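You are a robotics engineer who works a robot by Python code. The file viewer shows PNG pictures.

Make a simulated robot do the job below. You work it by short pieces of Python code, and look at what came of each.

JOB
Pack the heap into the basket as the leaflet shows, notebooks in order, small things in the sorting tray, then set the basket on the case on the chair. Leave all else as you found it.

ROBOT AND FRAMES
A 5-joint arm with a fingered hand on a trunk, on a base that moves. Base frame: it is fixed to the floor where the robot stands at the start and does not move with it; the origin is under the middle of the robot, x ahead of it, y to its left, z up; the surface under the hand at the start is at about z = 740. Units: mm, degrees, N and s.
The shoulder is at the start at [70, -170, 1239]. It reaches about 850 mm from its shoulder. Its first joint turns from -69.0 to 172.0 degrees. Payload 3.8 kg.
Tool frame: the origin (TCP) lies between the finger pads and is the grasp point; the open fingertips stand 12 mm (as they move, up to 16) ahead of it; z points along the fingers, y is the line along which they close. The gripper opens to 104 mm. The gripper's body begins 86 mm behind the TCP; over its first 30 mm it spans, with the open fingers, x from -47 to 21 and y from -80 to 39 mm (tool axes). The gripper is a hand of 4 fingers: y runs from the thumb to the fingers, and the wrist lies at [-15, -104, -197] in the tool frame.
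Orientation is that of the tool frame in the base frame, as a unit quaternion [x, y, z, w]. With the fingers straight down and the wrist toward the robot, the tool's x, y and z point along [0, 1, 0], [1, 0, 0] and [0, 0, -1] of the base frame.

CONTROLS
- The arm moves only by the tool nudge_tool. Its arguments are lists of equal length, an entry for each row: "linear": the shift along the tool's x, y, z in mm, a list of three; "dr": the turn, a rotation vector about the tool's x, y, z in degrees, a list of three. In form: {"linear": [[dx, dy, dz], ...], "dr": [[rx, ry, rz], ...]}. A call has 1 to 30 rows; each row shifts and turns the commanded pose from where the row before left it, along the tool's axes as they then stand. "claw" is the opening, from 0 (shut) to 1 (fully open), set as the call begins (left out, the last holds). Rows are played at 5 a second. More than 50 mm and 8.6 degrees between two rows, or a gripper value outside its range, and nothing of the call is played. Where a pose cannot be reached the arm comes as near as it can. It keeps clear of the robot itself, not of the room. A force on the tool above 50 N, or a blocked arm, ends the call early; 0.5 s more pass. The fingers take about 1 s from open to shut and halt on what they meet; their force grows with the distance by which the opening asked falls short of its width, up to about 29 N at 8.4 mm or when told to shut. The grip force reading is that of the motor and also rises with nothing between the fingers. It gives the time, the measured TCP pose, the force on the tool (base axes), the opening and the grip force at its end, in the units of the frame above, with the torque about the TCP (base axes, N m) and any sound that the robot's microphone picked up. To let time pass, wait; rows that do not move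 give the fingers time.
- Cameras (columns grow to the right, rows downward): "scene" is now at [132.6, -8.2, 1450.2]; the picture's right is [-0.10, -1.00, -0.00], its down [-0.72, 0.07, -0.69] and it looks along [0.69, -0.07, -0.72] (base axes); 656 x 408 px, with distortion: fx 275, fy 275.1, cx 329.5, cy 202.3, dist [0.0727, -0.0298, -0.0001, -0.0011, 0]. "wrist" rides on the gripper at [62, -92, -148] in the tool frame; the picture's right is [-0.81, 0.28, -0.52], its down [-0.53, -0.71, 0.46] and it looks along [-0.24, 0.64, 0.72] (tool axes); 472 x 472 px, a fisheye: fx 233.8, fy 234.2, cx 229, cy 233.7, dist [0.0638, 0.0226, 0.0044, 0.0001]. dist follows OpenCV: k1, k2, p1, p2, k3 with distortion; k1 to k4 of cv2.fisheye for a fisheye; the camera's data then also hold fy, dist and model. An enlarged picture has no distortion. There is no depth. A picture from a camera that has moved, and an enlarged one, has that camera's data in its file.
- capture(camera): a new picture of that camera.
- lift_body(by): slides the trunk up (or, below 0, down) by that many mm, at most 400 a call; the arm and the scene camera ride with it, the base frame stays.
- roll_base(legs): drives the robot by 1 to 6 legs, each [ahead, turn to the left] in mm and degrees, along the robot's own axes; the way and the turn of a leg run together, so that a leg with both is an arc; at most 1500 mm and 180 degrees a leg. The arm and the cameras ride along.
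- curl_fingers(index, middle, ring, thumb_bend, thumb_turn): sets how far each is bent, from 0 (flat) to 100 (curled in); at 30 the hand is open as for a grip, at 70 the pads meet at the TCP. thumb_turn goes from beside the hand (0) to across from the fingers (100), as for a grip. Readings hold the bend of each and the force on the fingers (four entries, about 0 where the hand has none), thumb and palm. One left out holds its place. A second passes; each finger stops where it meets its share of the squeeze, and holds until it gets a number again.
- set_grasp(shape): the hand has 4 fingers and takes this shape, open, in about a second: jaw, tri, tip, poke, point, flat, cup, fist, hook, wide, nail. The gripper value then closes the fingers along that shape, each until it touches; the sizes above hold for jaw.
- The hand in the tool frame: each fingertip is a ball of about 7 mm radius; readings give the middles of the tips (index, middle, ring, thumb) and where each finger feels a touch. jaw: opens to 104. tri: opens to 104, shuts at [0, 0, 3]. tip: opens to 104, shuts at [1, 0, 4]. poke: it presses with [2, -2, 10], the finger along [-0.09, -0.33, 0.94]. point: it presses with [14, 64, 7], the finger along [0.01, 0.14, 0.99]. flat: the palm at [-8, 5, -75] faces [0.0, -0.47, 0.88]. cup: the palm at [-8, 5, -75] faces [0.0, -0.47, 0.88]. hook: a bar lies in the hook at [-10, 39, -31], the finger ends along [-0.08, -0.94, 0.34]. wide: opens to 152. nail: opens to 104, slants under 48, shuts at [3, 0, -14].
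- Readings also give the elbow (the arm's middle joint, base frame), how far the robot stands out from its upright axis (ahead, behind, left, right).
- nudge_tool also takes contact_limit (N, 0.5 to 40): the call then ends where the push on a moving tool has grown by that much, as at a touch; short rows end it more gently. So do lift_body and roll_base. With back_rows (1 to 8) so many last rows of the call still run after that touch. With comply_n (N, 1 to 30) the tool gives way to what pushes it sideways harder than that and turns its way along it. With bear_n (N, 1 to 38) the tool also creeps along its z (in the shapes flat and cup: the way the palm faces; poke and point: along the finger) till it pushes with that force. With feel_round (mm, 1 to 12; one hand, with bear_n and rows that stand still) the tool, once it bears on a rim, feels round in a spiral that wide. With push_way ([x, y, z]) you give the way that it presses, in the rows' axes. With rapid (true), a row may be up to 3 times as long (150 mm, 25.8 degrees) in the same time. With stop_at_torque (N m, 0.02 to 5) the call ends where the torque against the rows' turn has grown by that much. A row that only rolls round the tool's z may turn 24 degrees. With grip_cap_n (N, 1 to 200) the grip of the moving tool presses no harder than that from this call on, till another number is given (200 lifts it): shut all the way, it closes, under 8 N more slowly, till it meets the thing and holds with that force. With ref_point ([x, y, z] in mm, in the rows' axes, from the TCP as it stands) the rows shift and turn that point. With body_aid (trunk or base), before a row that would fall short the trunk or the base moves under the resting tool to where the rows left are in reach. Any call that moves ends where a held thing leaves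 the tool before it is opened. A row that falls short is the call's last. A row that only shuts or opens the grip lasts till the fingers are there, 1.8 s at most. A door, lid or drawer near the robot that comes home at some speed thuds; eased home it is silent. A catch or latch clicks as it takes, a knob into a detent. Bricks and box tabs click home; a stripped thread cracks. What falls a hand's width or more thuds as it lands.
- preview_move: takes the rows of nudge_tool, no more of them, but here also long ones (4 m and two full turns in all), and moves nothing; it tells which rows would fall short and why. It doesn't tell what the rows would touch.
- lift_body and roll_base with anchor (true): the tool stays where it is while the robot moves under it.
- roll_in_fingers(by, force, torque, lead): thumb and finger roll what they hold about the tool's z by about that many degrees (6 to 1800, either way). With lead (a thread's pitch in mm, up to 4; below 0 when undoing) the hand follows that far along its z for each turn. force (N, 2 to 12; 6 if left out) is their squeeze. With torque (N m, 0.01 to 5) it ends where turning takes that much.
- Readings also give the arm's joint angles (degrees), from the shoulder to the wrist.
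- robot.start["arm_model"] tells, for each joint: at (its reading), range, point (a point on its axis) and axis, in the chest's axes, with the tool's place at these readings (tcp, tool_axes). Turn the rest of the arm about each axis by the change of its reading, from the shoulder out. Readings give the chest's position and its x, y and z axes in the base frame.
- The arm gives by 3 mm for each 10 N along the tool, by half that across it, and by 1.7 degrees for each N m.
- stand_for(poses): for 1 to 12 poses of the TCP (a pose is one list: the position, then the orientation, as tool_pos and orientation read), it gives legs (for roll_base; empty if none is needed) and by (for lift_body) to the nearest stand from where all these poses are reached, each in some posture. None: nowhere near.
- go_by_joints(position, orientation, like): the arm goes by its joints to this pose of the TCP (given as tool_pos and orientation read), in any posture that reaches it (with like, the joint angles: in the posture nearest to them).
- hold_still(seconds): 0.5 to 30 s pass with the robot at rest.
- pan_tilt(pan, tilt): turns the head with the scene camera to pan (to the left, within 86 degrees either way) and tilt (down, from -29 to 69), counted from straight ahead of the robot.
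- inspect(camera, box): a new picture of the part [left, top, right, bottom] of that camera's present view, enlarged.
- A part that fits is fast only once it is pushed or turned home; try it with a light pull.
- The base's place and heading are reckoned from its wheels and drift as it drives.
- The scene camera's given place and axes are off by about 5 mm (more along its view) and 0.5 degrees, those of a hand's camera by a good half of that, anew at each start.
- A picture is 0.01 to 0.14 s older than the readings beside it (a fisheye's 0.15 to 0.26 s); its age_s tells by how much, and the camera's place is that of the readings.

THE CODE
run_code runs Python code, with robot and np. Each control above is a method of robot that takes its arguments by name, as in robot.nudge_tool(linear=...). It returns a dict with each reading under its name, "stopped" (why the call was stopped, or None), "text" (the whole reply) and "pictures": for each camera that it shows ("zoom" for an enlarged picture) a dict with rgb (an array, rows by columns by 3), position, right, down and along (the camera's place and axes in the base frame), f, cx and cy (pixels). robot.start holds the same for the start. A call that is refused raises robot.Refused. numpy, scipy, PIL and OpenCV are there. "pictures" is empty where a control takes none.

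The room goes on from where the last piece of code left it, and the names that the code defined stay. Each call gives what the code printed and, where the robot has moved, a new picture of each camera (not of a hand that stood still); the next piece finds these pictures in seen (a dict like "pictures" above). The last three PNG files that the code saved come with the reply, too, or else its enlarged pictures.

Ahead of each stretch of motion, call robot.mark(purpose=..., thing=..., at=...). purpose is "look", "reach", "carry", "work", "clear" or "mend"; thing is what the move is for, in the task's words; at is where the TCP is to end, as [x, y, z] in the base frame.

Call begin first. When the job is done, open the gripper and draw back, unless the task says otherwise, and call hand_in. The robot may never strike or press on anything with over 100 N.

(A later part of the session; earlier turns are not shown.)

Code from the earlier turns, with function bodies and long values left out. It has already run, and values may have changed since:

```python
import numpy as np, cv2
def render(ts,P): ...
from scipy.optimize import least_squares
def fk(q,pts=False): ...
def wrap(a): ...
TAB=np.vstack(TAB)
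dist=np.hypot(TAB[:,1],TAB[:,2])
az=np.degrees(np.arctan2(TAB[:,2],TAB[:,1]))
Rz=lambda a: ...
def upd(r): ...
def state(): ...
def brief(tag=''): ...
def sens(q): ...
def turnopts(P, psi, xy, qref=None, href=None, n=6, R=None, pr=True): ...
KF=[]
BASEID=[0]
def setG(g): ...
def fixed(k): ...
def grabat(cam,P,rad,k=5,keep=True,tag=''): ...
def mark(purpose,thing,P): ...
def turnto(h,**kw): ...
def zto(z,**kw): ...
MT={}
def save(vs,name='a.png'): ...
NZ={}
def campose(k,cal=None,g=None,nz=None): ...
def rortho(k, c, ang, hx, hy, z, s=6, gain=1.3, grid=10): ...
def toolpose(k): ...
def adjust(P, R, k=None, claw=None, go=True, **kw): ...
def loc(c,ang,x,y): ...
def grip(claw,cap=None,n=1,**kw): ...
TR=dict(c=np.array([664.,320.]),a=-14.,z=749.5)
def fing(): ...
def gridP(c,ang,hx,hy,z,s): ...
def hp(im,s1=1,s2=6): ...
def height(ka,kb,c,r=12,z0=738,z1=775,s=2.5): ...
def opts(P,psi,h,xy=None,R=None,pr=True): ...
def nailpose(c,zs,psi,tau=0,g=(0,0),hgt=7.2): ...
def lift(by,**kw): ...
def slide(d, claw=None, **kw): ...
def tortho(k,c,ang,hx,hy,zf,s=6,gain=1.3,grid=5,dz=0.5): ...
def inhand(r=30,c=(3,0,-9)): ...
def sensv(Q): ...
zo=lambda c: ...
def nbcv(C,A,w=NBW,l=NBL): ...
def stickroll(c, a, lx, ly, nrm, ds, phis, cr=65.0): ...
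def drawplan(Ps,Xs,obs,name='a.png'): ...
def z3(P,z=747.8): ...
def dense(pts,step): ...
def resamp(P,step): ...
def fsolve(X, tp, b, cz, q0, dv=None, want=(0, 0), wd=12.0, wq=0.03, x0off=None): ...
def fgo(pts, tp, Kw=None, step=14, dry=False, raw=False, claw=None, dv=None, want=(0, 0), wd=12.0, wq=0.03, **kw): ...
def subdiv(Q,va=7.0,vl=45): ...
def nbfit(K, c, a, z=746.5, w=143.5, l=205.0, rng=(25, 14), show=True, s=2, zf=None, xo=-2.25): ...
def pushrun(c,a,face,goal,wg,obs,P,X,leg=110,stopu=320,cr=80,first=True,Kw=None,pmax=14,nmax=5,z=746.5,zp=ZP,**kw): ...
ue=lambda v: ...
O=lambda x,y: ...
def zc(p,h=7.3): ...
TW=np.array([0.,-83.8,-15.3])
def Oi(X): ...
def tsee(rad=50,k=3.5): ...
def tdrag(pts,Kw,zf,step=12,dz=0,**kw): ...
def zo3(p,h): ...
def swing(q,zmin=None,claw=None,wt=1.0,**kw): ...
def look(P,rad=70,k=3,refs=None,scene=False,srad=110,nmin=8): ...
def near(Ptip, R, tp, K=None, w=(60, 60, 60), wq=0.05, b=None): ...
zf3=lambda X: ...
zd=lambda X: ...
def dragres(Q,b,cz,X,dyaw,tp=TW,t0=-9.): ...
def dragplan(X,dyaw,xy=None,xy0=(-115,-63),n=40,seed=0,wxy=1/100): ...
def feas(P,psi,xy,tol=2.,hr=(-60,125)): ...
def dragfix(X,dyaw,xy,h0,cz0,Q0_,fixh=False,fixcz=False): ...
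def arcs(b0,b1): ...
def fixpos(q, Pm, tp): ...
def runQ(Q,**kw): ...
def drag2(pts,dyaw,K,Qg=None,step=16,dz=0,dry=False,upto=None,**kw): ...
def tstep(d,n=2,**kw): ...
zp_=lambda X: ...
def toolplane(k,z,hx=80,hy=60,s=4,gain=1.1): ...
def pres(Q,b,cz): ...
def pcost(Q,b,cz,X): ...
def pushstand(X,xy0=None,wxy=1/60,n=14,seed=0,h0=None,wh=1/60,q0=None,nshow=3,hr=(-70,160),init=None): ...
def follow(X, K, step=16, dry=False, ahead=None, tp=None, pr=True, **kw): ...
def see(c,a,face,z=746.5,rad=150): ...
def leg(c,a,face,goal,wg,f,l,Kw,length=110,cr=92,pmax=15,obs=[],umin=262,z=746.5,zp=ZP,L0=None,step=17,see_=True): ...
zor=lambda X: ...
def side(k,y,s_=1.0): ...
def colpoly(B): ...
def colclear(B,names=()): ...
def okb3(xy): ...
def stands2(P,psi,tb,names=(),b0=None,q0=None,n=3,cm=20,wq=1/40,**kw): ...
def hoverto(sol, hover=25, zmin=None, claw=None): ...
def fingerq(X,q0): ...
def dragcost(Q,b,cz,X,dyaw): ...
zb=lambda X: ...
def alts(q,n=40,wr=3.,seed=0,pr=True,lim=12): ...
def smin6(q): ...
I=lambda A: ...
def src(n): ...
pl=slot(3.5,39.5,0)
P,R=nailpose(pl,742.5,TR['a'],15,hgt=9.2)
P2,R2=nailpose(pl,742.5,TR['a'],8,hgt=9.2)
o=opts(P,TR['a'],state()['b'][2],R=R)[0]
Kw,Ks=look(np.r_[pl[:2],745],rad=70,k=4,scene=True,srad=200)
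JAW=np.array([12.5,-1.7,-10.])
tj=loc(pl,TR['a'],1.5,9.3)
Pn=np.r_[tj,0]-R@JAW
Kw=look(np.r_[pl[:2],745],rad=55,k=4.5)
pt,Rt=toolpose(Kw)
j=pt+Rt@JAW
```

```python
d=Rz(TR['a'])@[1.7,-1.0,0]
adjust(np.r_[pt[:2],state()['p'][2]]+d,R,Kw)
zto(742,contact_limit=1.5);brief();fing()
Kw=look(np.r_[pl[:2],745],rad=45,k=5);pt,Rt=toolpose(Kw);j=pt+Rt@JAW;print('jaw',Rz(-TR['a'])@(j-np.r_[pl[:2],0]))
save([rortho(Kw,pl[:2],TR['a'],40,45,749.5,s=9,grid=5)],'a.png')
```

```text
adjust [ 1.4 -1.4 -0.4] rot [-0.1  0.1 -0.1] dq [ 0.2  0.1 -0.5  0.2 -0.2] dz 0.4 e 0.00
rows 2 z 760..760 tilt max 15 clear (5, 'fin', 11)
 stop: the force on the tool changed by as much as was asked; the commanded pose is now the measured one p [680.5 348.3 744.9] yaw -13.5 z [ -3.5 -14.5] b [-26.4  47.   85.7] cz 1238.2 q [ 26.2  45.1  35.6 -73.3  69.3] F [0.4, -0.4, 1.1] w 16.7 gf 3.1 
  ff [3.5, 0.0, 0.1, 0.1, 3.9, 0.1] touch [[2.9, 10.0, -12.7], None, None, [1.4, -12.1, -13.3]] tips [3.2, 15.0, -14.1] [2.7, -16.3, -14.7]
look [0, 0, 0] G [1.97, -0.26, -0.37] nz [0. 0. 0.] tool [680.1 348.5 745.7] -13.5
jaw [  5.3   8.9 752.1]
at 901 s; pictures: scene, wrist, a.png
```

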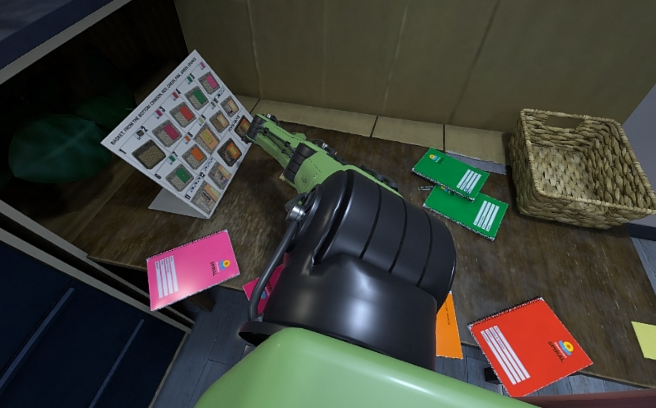

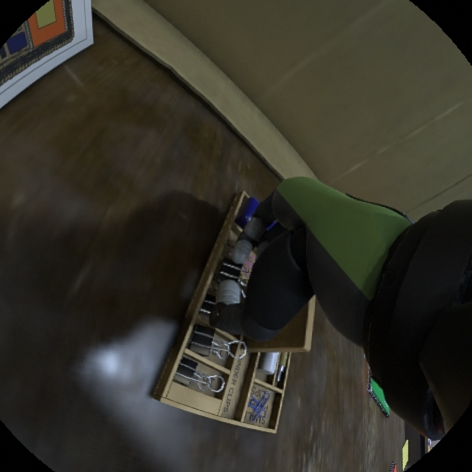

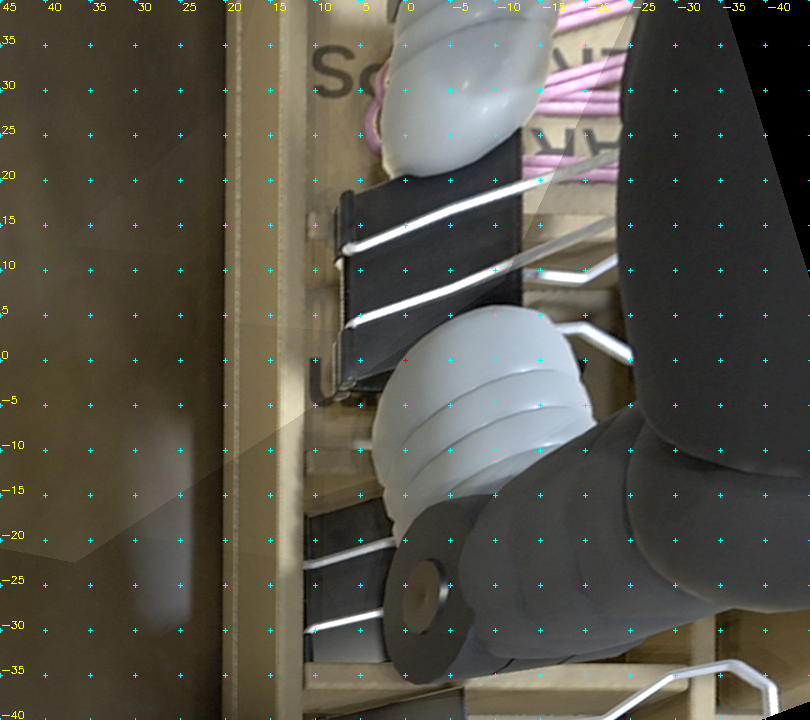

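```python
d=Rz(TR['a'])@[-3.2,1.2,0]
slide(d+[0,0,0.8],minrows=2);brief()
Kw=look(np.r_[pl[:2],745],rad=45,k=5);pt,Rt=toolpose(Kw);j=pt+Rt@JAW;print('jaw',Rz(-TR['a'])@(j-np.r_[pl[:2],0]))
save([rortho(Kw,pl[:2],TR['a'],40,45,749.5,s=9,grid=5)],'a.png')
```

```text
slide err [ 0. -0. -0.] lean [-0.   0.1 -0. ]
rows 2 z 747..748 tilt max 15 clear (3, 'fin', 11)
 stop: None p [675.6 350.3 746.8] yaw -13.6 z [ -3.4 -14.6] b [-26.5  46.9  85.7] cz 1238.2 q [ 25.4  44.9  37.2 -74.5  69.8] F [-0.9, -0.1, -0.6] w 16.6 gf 3.2 
look [0, 0, 0] G [1.97, -0.26, -0.37] nz [0. 0. 0.] tool [676.4 349.6 746.3] -13.7
jaw [  1.4   9.  752.7]
at 902 s; pictures: scene, wrist, a.png
```

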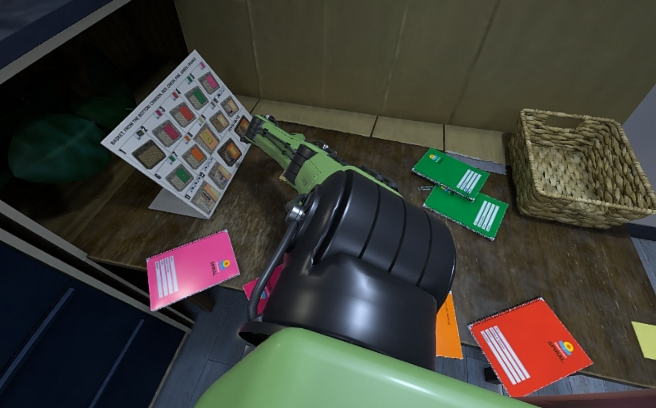

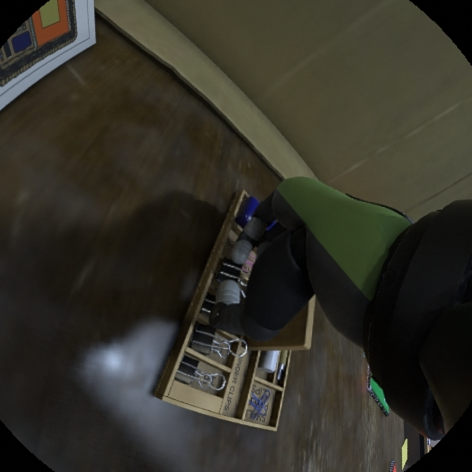

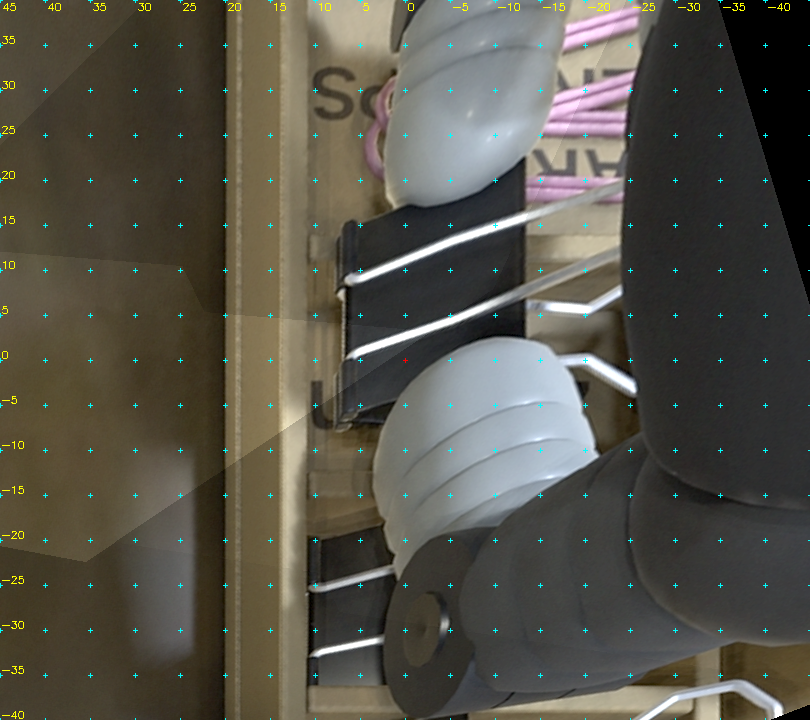

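```python
ids=[k['i'] for k in (KF.values() if isinstance(KF,dict) else KF) if k['cam']=='wrist'][-5:];print(ids)
def shift(ka,kb,c,z,r=18,s=6):
    P=gridP(c,TR['a'],r,r,z,s);a=hp(render(fixed(ka),P)).astype(np.float32);b=hp(render(fixed(kb),P)).astype(np.float32)
    if a.ndim==3:a=a.mean(-1);b=b.mean(-1)
    (dx,dy),w=cv2.phaseCorrelate(a,b,cv2.createHanningWindow(a.shape[::-1],cv2.CV_32F));return round(-dy/s,2),round(-dx/s,2),round(w,2)
for a,b in zip(ids[1:-1],ids[2:]):
    print(a,b,'desk',shift(KF[a],KF[b],loc(pl,TR['a'],0,42),739.5),'tray',shift(KF[a],KF[b],loc(pl,TR['a'],-35,0),749.5))
save([rortho(KF[i],pl[:2],TR['a'],60,60,739.5,s=4,grid=10,gain=2) for i in ids[1:]],'a.png')
```

```text
[201, 203, 205, 206, 207]
203 205 desk (-3.53, -0.68, -0.01) tray (1.83, -1.23, 0.26)
205 206 desk (4.44, 7.3, 0.01) tray (-1.41, 2.12, 0.15)
206 207 desk (0.27, -0.61, 0.38) tray (-2.81, -0.58, 0.26)
at 902 s; pictures: a.png
```

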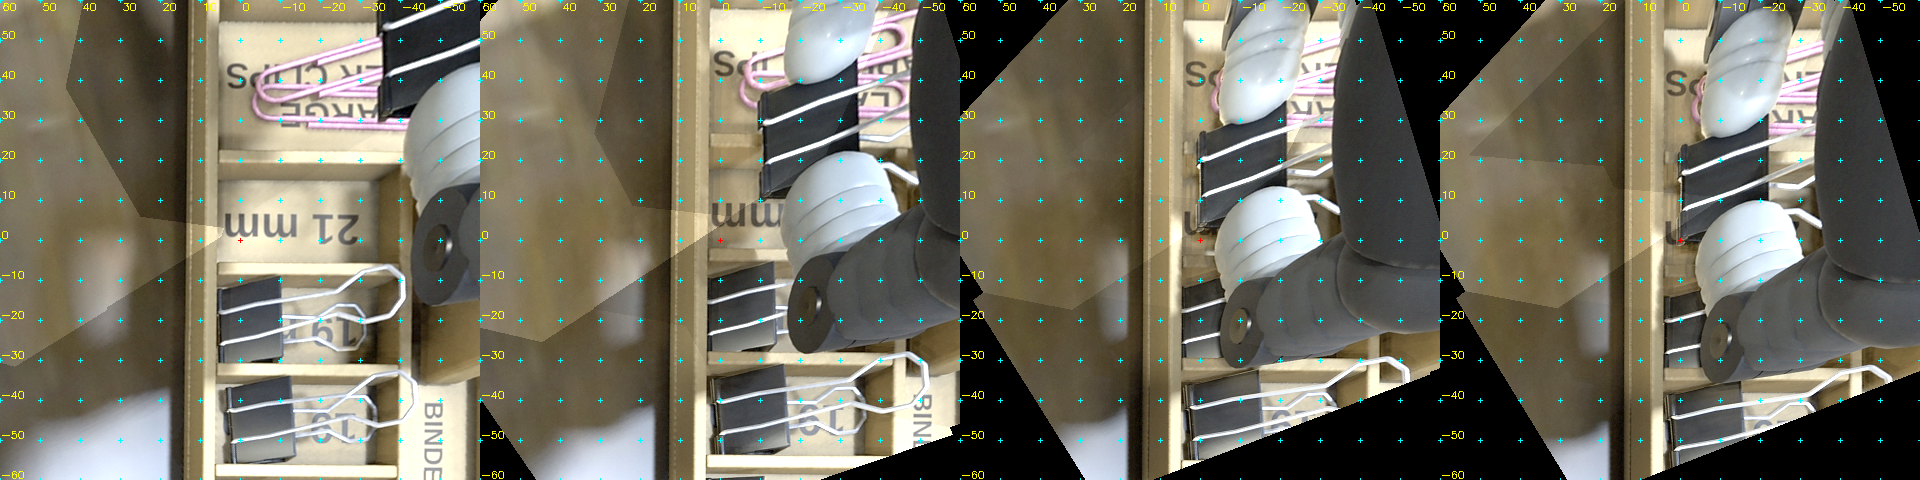

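```python
d=Rz(TR['a'])@[-2.3,1.3,0]
slide(d+[0,0,0.5],minrows=2);brief();fing()
Kw=look(np.r_[pl[:2],745],rad=45,k=5);pt,Rt=toolpose(Kw);j=pt+Rt@JAW;print('jaw',Rz(-TR['a'])@(j-np.r_[pl[:2],0]))
save([rortho(Kw,pl[:2],TR['a'],40,45,749.5,s=9,grid=5)],'a.png')
```

```text
slide err [-0.  0.  0.] lean [ 0. -0.  0.]
rows 2 z 747..748 tilt max 15 clear (4, 'fin', 11)
 stop: None p [674.9 351.1 748.3] yaw -13.5 z [ -3.6 -14.4] b [-27.9  47.9  85.7] cz 1243.6 q [ 25.6  44.6  36.5 -73.7  69.9] F [0.2, -0.9, 0.1] w 16.6 gf 3.0 
  ff [3.4, 0.0, 0.0, 0.0, 3.4, 0.1] touch [[3.2, 10.1, -13.2], None, None, [3.4, -10.7, -15.1]] tips [3.2, 15.0, -14.1] [2.7, -16.3, -14.7]
look [0, 0, 0] G [1.97, -0.26, -0.37] nz [0. 0. 0.] tool [675.5 351.1 748.5] -13.5
jaw [  0.2  10.3 754.9]
at 903 s; pictures: scene, wrist, a.png
```

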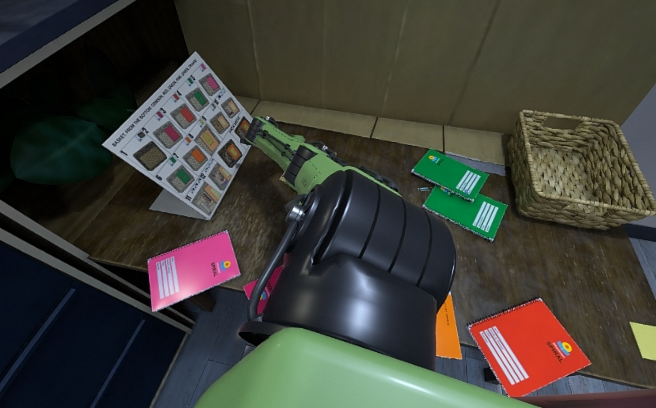

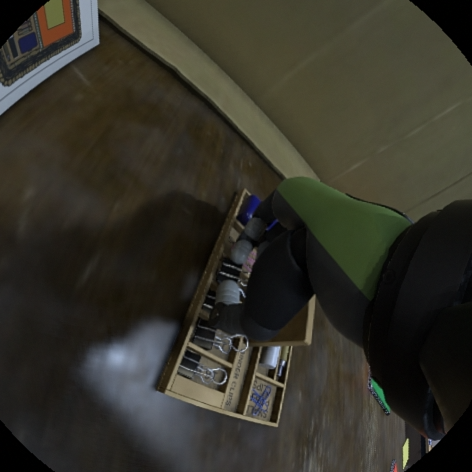

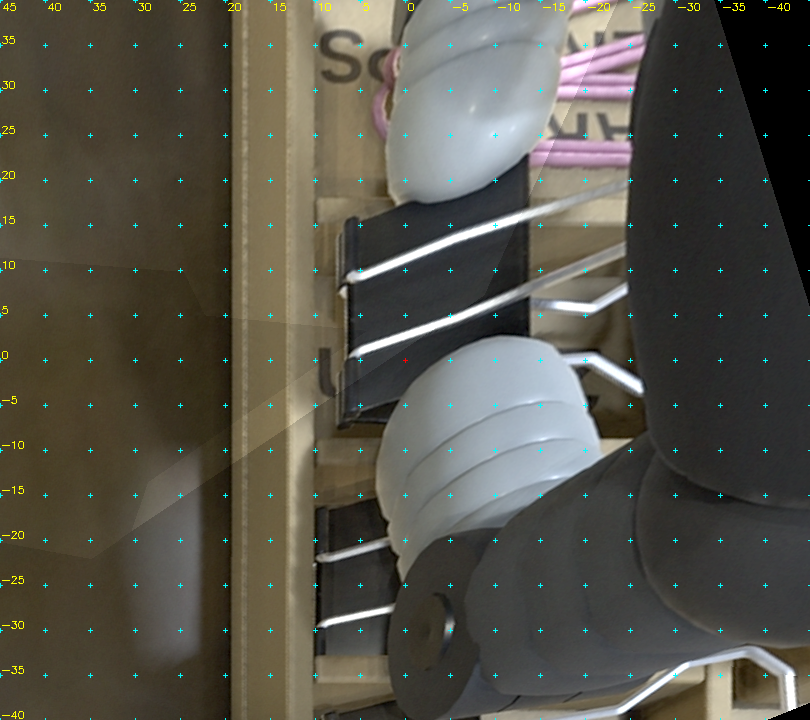

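```python
d=Rz(TR['a'])@[1.6,-0.4,0]
slide(d+[0,0,-1.0],minrows=2);brief()
lift(-7,contact_limit=1.5);brief();fing()
Kw=look(np.r_[pl[:2],745],rad=45,k=5);pt,Rt=toolpose(Kw);j=pt+Rt@JAW;print('jaw',Rz(-TR['a'])@(j-np.r_[pl[:2],0]))
save([rortho(Kw,pl[:2],TR['a'],40,45,749.5,s=9,grid=5)],'a.png')
```

```text
slide err [-0.  0.  0.] lean [ 0.1 -0.1  0. ]
rows 2 z 748..749 tilt max 15 clear (5, 'fin', 11)
 stop: None p [677.6 349.  747.6] yaw -13.5 z [ -3.5 -14.3] b [-27.9  47.9  85.7] cz 1243.6 q [ 25.8  44.7  36.  -73.2  69.8] F [0.4, 1.0, -0.8] w 16.6 gf 2.9 
 stop: the force on the tool changed by as much as was asked; the commanded pose is now the measured one p [676.6 349.7 746.1] yaw -13.5 z [ -3.6 -14.4] b [-26.8  47.   85.7] cz 1239.6 q [ 25.9  44.8  36.1 -73.5  69.7] F [-0.6, -0.8, 0.4] w 16.9 gf 2.7 
  ff [3.7, 0.0, 0.0, 0.0, 4.0, 0.0] touch [[2.4, 9.8, -13.8], None, None, [2.8, -12.6, -14.0]] tips [3.2, 15.0, -14.1] [2.7, -16.3, -14.7]
look [0, 0, 0] G [1.97, -0.26, -0.37] nz [0. 0. 0.] tool [678.1 350.2 747.2] -13.5
jaw [  2.9  10.  753.7]
at 905 s; pictures: scene, wrist, a.png
```

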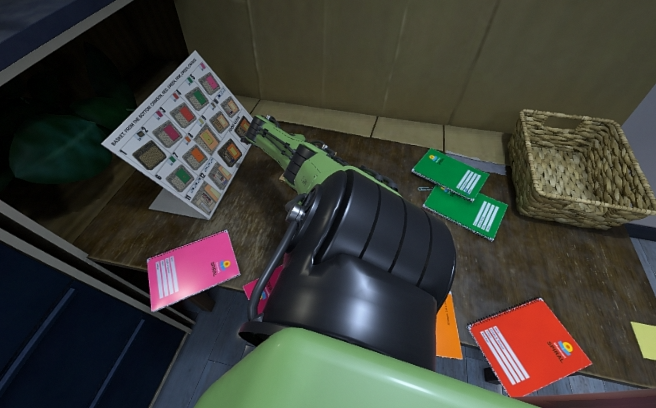

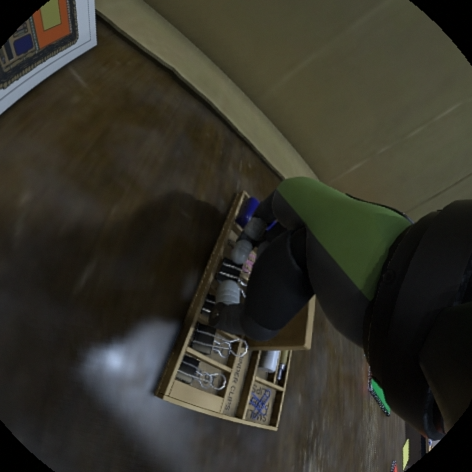

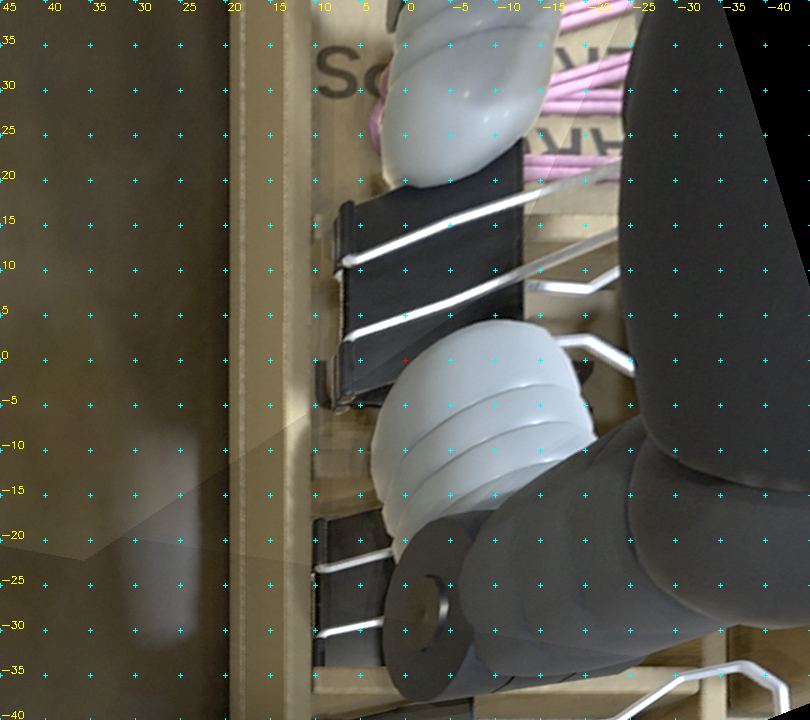

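```python
d=Rz(TR['a'])@[-2.6,0.2,0]
slide(d+[0,0,0.7],minrows=2);brief()
Kw=look(np.r_[pl[:2],745],rad=45,k=5);pt,Rt=toolpose(Kw);j=pt+Rt@JAW;print('jaw',Rz(-TR['a'])@(j-np.r_[pl[:2],0]))
save([rortho(Kw,pl[:2],TR['a'],40,45,749.5,s=9,grid=5)],'a.png')
```

```text
slide err [ 0. -0. -0.] lean [-0.1  0.2 -0.1]
rows 2 z 747..747 tilt max 15 clear (5, 'fin', 11)
 stop: None p [674.8 350.8 746.5] yaw -13.4 z [ -3.6 -14.6] b [-26.9  47.   85.7] cz 1239.6 q [ 25.4  44.7  37.2 -74.3  70. ] F [0.0, 0.6, 0.2] w 16.9 gf 3.5 
look [0, 0, 0] G [1.97, -0.26, -0.37] nz [0. 0. 0.] tool [675.3 351.2 747.3] -13.5
jaw [ -0.   10.3 753.8]
at 905 s; pictures: scene, wrist, a.png
```

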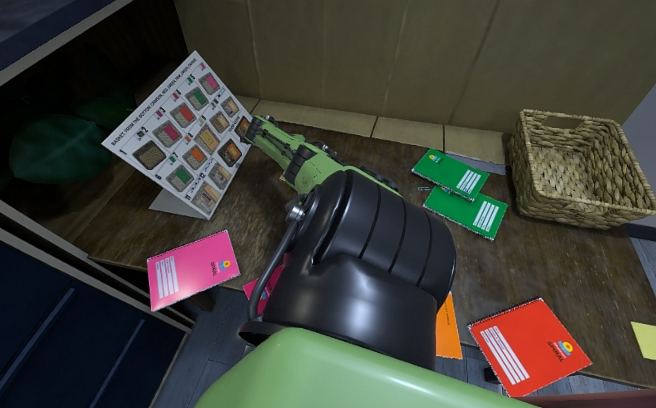

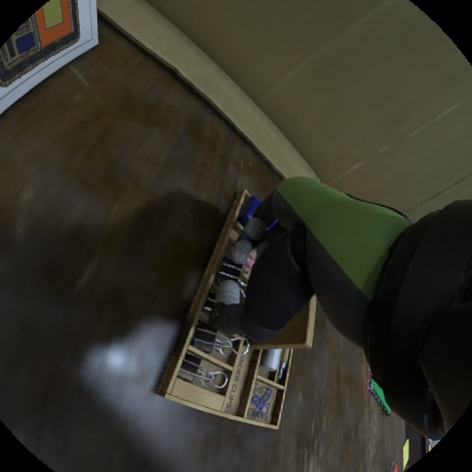

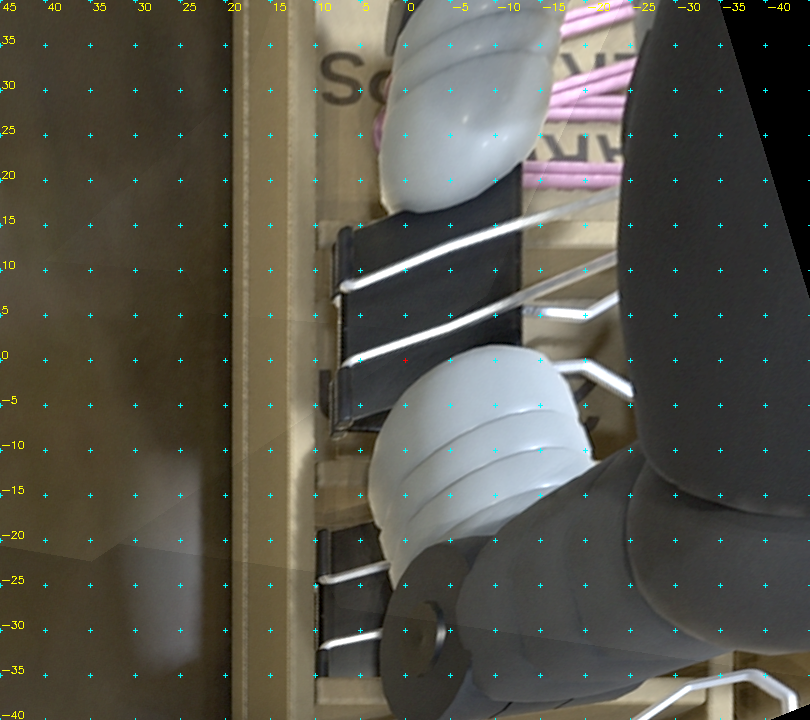

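```python
mark('clear','binder clip',state()['p']+[0,0,75])
grip(0.24,n=3);brief();fing()
lift(78);brief()
Kw=look(np.r_[pl[:2],745],rad=60,k=5)
save([rortho(Kw,pl[:2],TR['a'],40,45,749.5,s=9,grid=5)],'a.png')
```

```text
stop: None p [675.  350.6 746.4] yaw -13.4 z [ -3.6 -14.6] b [-26.8  47.   85.7] cz 1239.6 q [ 25.4  44.7  37.1 -74.3  70. ] F [0.2, 0.1, 0.5] w 24.9 gf 0.0 
  ff [0.1, 0.1, 0.0, 0.0, 0.0, 0.0] touch None tips [1.9, 18.7, -13.6] [1.7, -19.5, -15.1]
 stop: None p [674.  351.4 824.7] yaw -13.4 z [ -3.5 -14.6] b [-26.3  48.2  85.7] cz 1316.4 q [ 25.3  44.7  37.6 -74.7  70. ] F [0.2, 0.3, -0.2] w 25.0 gf 0.1 
look [0, 5, 5] G [1.77, -0.55, -0.34] nz [-0.5 -0.  -0.4] tool [673.5 351.  824. ] -13.6
at 908 s; pictures: scene, wrist, a.png
```

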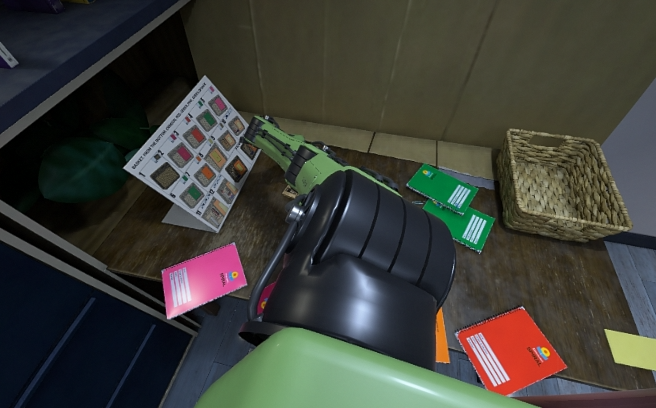

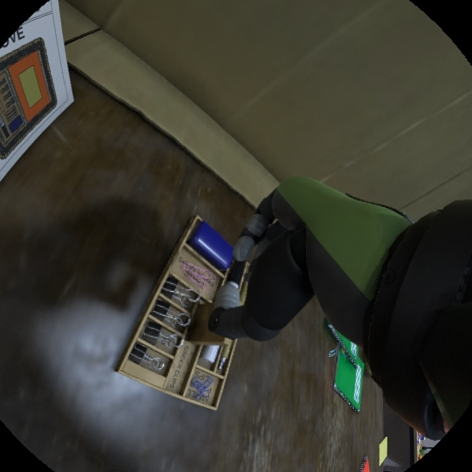

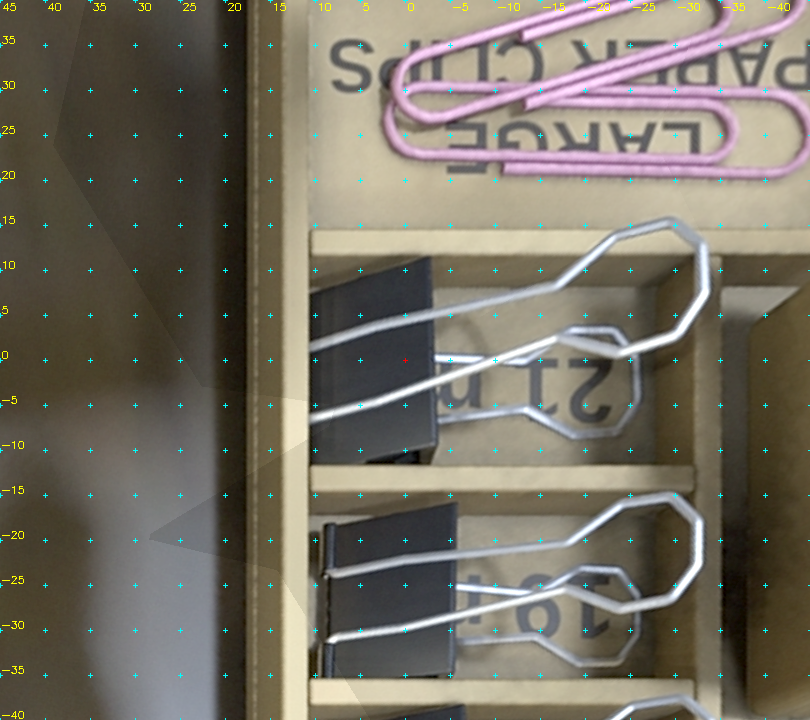

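```python
Ks=grabat('scene',[660,-170,748],190,5.5)
KL=list(KF.values()) if isinstance(KF,dict) else KF
for k in KL[-22:]:
    print(k['i'],k['cam'],k.get('tag'),np.round(campose(k)[0]))
save([rortho(Ks,(670,-170),0,190,180,749,s=2.5,grid=50)],'b.png')
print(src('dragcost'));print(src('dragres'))
```

```text
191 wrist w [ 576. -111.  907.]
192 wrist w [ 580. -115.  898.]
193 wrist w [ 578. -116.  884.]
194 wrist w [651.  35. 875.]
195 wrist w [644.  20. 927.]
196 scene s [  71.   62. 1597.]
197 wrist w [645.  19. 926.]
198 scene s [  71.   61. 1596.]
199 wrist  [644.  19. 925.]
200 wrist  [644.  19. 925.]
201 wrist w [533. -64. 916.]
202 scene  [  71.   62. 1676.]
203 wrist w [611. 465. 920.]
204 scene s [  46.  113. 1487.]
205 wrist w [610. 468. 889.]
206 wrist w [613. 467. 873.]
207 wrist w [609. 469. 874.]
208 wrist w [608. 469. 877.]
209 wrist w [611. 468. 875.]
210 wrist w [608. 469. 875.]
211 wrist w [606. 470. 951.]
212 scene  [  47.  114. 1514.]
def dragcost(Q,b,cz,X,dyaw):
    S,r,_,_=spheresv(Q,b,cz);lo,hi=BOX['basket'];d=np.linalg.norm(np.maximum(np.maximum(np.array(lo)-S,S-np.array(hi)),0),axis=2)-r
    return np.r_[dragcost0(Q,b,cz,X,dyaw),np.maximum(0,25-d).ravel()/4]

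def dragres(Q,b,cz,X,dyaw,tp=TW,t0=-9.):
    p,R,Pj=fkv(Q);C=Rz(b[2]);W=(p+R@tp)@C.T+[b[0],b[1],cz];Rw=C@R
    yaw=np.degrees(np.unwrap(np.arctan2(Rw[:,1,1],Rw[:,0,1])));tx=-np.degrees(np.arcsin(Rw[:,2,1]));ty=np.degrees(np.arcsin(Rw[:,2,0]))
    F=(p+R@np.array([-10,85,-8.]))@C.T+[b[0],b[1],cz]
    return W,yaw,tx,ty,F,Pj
at 908 s; pictures: b.png
```

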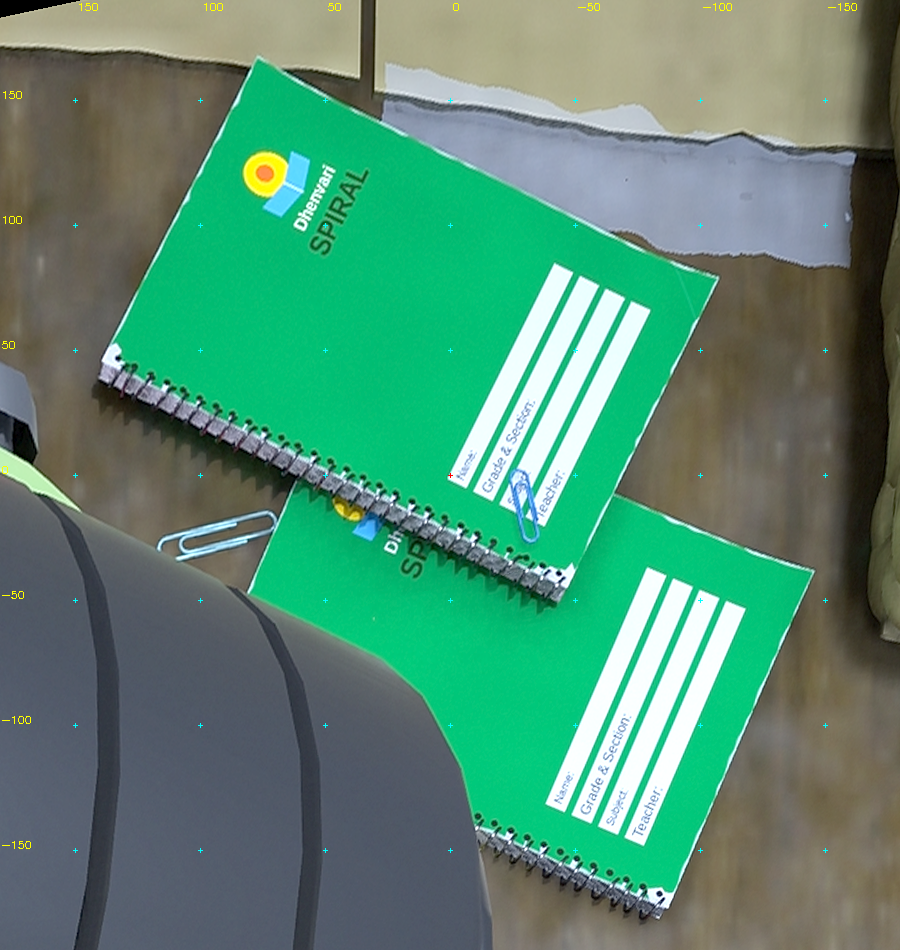

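```python
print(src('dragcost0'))
K212=KF[212]
for c in [(655,-200),(680,-205),(700,-222),(675,-178),(720,-212)]:
    print(c,height(KF[197],K212,c,r=12,z0=738,z1=765),height(KF[200],K212,c,r=12,z0=738,z1=765))
for c in [(785,-97),(745,-125),(712,-40),(680,-100),(600,-260),(560,-240),(648,-78)]:
    print(c,height(KF[197],K212,c,r=14,z0=735,z1=765))
save([rortho(KF[200],(655,-200),-25,40,50,754,s=6,grid=10),rortho(K212,(655,-200),-25,40,50,754,s=6,grid=10)],'a.png')
```

```text
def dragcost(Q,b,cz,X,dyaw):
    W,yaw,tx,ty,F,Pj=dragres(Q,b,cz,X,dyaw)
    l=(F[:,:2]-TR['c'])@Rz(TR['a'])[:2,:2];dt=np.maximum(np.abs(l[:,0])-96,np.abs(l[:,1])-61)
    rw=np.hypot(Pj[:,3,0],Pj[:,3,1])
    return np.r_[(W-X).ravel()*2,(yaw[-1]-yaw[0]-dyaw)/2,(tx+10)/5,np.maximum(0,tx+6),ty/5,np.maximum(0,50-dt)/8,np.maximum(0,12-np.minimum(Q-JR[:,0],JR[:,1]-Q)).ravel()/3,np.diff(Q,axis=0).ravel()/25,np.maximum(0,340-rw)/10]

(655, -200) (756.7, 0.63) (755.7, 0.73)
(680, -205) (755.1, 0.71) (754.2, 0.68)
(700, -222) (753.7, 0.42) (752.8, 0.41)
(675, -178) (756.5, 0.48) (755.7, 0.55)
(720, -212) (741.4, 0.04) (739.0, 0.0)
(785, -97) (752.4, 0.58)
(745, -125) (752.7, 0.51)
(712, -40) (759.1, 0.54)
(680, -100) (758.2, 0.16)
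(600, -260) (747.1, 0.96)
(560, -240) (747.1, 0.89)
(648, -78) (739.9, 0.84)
at 908 s; pictures: a.png
```

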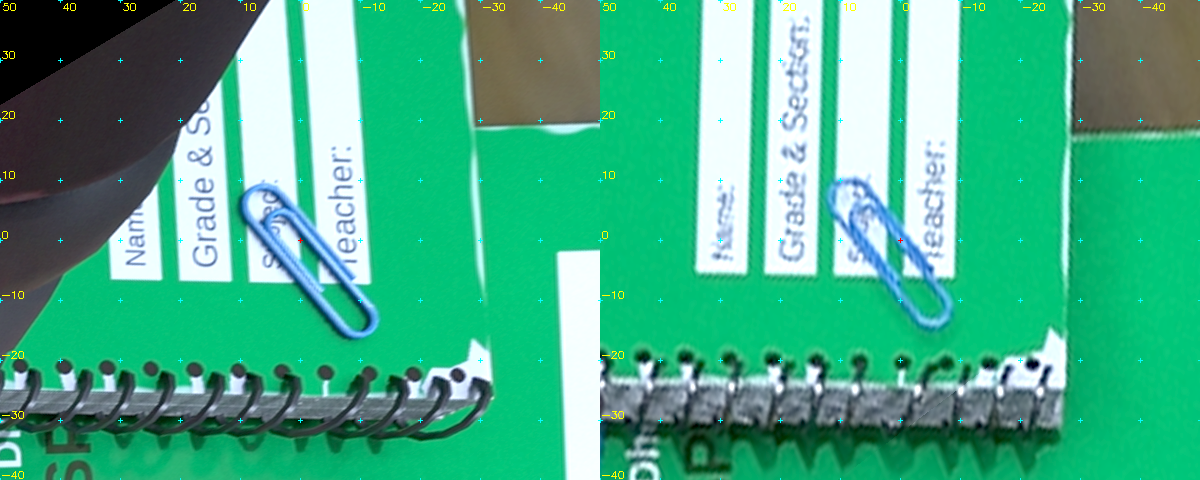

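```python
pts=np.array([(655,-200,755.4),(680,-205,754.2),(700,-222,752.8),(675,-178,755.6),(745,-125,752.7),(785,-97,751.9),(712,-40,758.6)])
A=np.c_[np.ones(len(pts)),pts[:,0]-660,pts[:,1]+200];cf=np.linalg.lstsq(A,pts[:,2],rcond=None)[0];print(cf,A@cf-pts[:,2])
zA=lambda X:cf[0]+cf[1]*(X[0]-660)+cf[2]*(X[1]+200)
O=(655,-200)
p0=loc(O,-25,2.5,5.0);p1=loc(O,-25,5,-17.5)
X=np.array([np.r_[p,zA(p)+6.8] for p in np.linspace(p0,p1,5)]);print(X)
xy=state()['b'][:2]
res=dragplan(X,52,xy=xy,n=40)
for x in res[:3]:
    Q=x[4:].reshape(-1,5);print([np.round(sens(q)).astype(int).tolist() for q in Q])
print('pinch')
cP=loc(O,-25,5,-34.5)
for tau in (0,8):
    Pp,Rp=nailpose(cP,755-3.7,-25,tau,hgt=9.5);print(Pp)
    for h in range(25,65,5): opts(Pp,-25,h,R=Rp)
```

```text
[755.5  -0.1   0. ] [ 0.4 -0.  -0.5 -0.1  0.5 -0.1 -0.3]
[[ 659.4 -196.5  762.5]
 [ 657.6 -201.9  762.4]
 [ 655.8 -207.2  762.3]
 [ 653.9 -212.6  762.2]
 [ 652.1 -218.   762.2]]
c2.3 b [-26.  48.  63.] cz1248 q0 [-49.  67.  51. -15. 130.] q1 [-38.  64.  34.  28.  80.] yaw [-19.  -8.   2.  15.  33.] tx [-12. -10.  -8.  -8.  -8.] ty [ 3.  0. -0. -1. -6.]
c2.7 b [-26.  48.  67.] cz1263 q0 [-46.  62.  42.  -9. 129.] q1 [-33.  59.  21.  35.  76.] yaw [-18.  -4.   7.  16.  33.] tx [-11.  -9.  -9.  -9.  -9.] ty [ 3.  0.  0. -2. -7.]
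c3.3 b [-26.  48.  49.] cz1170 q0 [-54.  88.  66.  -9. 130.] q1 [-45.  83.  60.  22.  78.] yaw [-4.  9. 17. 25. 48.] tx [-10.  -9.  -9.  -8.  -6.] ty [ 3.  0. -0. -3. -9.]
[[32, 57], [12, 19], [7, 16], [6, 16], [6, 15]]
[[25, 44], [8, 18], [7, 17], [6, 17], [6, 16]]
[[9, 7], [6, 9], [6, 9], [6, 9], [6, 9]]
pinch
[ 644.7 -236.3  746.8]
[ 643.9 -238.   747.3]
  h25 [ 17  32  53 -50  43] cz1307 mg51 s12/34 cl73
  h30 [ 17  34  40 -39  48] cz1349 mg38 s15/28 cl73
  h35 [ 19  35  24 -28  50] cz1377 mg22 s22/18 cl73
at 908 s; pictures: none, as the robot has not moved
```

```python
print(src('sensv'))
def dragplan2(X,dyaw,xy,n=60,seed=0,qn=None,hr=(-20,110),smax=(11,24),top=6,free=False):
    rng=np.random.default_rng(seed);N=len(X);out=[]
    for it in range(n):
        x_=np.array(xy,float);m=X[N//2];d=m[:2]-x_;D=np.hypot(*d);A=np.degrees(np.arctan2(d[1],d[0]))
        idx=np.where((abs(dist-D-rng.uniform(-30,90))<10)&(TAB[:,9]>12))[0];i=rng.choice(idx);h=wrap(A-az[i])
        if not hr[0]<h<hr[1]: continue
        x0=np.r_[x_,h,m[2]-15-TAB[i,3],np.tile(TAB[i,4:9],N)]
        def f(x):
            Q=x[4:].reshape(N,5);s0,s1=sensv(Q)[:2]
            return np.r_[dragcost(Q,x[:3],x[3],X,dyaw),(x[:2]-x_)*(1/60 if free else 3),max(0,x[0]-46),max(0,x[3]-1430)/5,np.log(np.maximum(1,s0/smax[0]))*6,np.log(np.maximum(1,s1/smax[1]))*6]
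        s=least_squares(f,x0,max_nfev=30,x_scale=np.r_[5,5,1,5,np.ones(N*5)]);out.append((s.cost,s.x))
    out.sort(key=lambda o:o[0]);res=[]
    for c,x in out:
        if any(abs(x[4:]-y[4:]).max()<15 for y in res): continue
        res.append(x);Q=x[4:].reshape(N,5);W,yaw,tx,ty,F,_=dragres(Q,x[:3],x[3],X,dyaw);s0,s1=sensv(Q)[:2]
        print('c%.1f b'%c,np.round(x[:3]),'cz%.0f'%x[3],'q0',np.round(Q[0]),'q1',np.round(Q[-1]),'yaw',np.round(yaw[[0,-1]]),'tx',np.round(tx[[0,N//2,-1]]),'ty',np.round(ty[[0,N//2,-1]]),'s %.0f/%.0f'%(s0.max(),s1.max()))
        if len(res)>=top: break
    return res
res=dragplan2(X,52,xy,n=80)
```

```text
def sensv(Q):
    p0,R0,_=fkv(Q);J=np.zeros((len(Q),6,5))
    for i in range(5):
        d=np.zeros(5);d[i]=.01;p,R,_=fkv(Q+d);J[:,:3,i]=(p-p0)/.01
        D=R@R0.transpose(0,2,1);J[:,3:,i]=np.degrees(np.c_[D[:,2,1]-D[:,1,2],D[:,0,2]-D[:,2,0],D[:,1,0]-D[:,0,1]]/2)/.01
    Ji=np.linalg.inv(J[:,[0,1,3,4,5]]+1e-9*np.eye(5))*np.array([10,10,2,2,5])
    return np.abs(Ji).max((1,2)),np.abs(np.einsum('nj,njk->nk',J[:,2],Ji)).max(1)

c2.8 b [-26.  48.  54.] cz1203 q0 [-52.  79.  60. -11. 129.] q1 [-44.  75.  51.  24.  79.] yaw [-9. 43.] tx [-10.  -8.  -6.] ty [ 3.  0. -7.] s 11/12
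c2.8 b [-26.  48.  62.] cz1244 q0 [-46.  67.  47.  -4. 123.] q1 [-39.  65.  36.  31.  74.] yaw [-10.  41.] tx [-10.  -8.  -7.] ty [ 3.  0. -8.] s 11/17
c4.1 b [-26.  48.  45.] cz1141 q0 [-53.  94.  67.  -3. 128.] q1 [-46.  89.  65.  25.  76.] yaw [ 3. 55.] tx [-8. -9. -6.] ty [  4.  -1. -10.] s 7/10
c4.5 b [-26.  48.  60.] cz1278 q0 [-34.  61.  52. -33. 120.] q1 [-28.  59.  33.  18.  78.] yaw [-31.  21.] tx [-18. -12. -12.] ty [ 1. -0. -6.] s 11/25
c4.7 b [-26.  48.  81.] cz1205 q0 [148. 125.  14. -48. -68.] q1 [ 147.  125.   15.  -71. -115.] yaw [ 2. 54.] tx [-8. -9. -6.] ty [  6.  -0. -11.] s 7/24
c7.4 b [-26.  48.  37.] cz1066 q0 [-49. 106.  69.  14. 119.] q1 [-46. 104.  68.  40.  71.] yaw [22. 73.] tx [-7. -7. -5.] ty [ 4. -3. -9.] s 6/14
at 908 s; pictures: none, as the robot has not moved
```

```python
x=res[0];Qd=x[4:].reshape(5,5)
mark('reach','small paper clip',fk(Qd[0])[0]*0+np.r_[X[0][:2]+84*np.array([np.cos(np.radians(-9)),np.sin(np.radians(-9))]),762])
turnto(54.3);brief()
upd(robot.set_grasp(shape='wide'))
HELD=[[0,-84,-15,10],[0,80,-15,14],[-25,80,-15,14]]
h,cz,Qd=dragfix(X,52,state()['b'][:2],state()['b'][2],x[3],Qd[[0,-1]],fixh=True,fixcz=True)
swing(Qd[0],zmin=820);brief()
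s=state();th=s['p']+s['R']@TW;lift(X[0][2]+26-th[2]);brief();fing()
Kw,Ks=look(np.r_[X[0][:2],755],rad=60,k=4,scene=True,srad=220);pt,Rt=toolpose(Kw);print('thumb',pt+Rt@TW)
save([tortho(Kw,O,-25,45,50,zA,s=8,grid=5)],'a.png')
```

```text
stop: None p [729.7 -58.7 825.3] yaw -44.9 z [-10.5 -10.6] b [-27.   47.9  54.3] cz 1316.5 q [ 25.4  44.7  37.3 -74.5  69.9] F [0.8, 0.4, -0.3] w 25.0 gf 0.0 
c2.5 h54.3 cz1203 q0 [-54.  80.  63. -17. 133.] q1 [-44.  75.  52.  22.  82.] yaw [-13.  -3.   6.  18.  39.] tx [-12. -10.  -8.  -8.  -7.] ty [ 2.  0. -0. -1. -7.] err 0.0
rows 13 z 820..878 tilt max 22 clear (50, 'basket', 12)
 stop: None p [ 741.6 -214.1  878.5] yaw -12.6 z [11.9  0.2] b [-27.3  47.7  54.3] cz 1316.1 q [-54.5  80.3  63.3 -16.7 133.7] F [0.5, 0.1, 0.0] w 151.3 gf 0.1 
 stop: None p [ 742.2 -214.7  791.2] yaw -12.4 z [12.1 -0.1] b [-27.4  47.2  54.3] cz 1228.6 q [-54.2  80.2  63.2 -16.7 133.4] F [-0.3, -0.3, 1.3] w 151.3 gf 0.1 
  ff [0.1, 0.0, 0.0, 0.0, 0.0, 0.1] touch None tips [6.2, 82.8, -14.4] [0.3, -82.5, -15.2]
look [0, 13, 0, 1, 0, 0] G [10.66, -92.28, 6.79] nz [0. 0. 0.] tool [ 771.7 -209.9  789.9] -5.4
thumb [ 686.9 -202.7  787.8]
at 916 s; pictures: scene, wrist, a.png
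```

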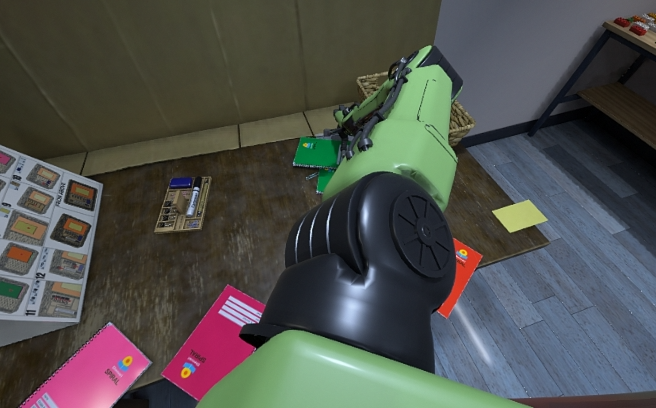

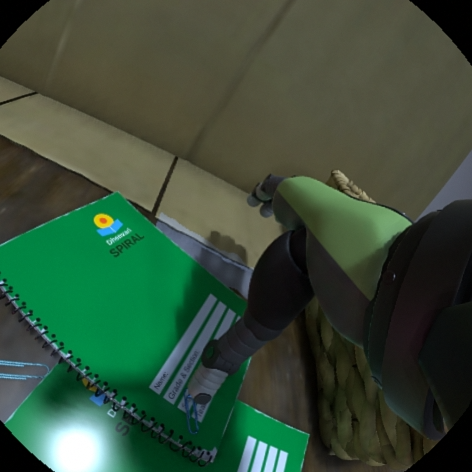

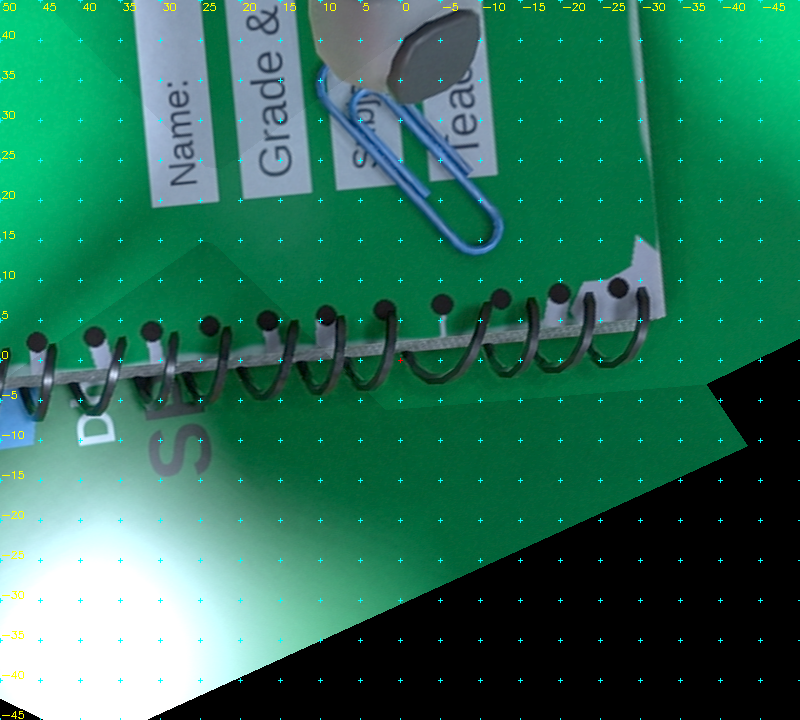

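```python
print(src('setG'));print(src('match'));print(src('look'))
for k_ in [k_ for k_ in MT if KF[k_[1]]['bid']==BASEID[0]]: print(k_,len(MT[k_]['obj']));del MT[k_]
setG(np.array([1.77,-0.55,-0.34]));NZ.pop(Kw['i'],None);NZ.pop(Ks['i'],None)
Kw,Ks=look(np.r_[X[0][:2],755],rad=60,k=4,scene=True,srad=520,nmin=25);pt,Rt=toolpose(Kw);print('thumb',pt+Rt@TW)
save([tortho(Kw,O,-25,45,50,zA,s=8,grid=5)],'a.png')
```

```text
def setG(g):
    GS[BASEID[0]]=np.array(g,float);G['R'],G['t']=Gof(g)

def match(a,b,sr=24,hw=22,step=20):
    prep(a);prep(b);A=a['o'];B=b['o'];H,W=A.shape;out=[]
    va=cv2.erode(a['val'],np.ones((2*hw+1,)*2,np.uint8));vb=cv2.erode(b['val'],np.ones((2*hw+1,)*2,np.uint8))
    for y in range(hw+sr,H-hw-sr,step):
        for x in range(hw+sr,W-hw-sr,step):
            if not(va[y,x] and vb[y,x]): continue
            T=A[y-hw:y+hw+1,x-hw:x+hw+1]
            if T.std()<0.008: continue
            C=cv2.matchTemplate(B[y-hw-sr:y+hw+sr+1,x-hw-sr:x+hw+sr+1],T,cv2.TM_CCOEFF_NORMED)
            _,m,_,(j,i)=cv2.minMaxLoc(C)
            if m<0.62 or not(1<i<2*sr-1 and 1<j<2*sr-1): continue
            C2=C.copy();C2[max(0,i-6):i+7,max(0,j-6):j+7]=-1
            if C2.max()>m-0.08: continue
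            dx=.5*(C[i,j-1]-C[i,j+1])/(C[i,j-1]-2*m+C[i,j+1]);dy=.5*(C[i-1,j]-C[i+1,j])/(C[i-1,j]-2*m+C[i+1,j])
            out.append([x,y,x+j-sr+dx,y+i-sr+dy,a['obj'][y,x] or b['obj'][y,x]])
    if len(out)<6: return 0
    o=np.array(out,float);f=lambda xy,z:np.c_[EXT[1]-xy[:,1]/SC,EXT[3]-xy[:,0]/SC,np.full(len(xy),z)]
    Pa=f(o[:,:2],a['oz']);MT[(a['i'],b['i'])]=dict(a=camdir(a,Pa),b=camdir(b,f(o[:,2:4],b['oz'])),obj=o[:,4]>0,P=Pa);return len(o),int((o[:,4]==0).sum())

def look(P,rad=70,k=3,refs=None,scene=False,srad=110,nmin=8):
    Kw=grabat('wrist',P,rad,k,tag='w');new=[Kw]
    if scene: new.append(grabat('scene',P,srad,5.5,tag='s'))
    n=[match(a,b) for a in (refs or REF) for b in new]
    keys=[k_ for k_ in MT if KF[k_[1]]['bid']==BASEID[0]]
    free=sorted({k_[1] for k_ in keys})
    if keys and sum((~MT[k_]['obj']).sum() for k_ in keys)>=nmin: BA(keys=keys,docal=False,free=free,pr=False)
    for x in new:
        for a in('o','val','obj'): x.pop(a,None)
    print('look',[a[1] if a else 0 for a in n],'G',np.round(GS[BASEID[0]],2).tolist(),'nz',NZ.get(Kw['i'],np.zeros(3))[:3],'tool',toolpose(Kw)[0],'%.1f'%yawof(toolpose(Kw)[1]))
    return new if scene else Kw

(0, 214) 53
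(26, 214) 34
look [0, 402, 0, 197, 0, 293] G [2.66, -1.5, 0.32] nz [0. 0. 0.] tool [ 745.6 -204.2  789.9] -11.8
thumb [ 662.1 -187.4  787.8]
at 916 s; pictures: a.png
```

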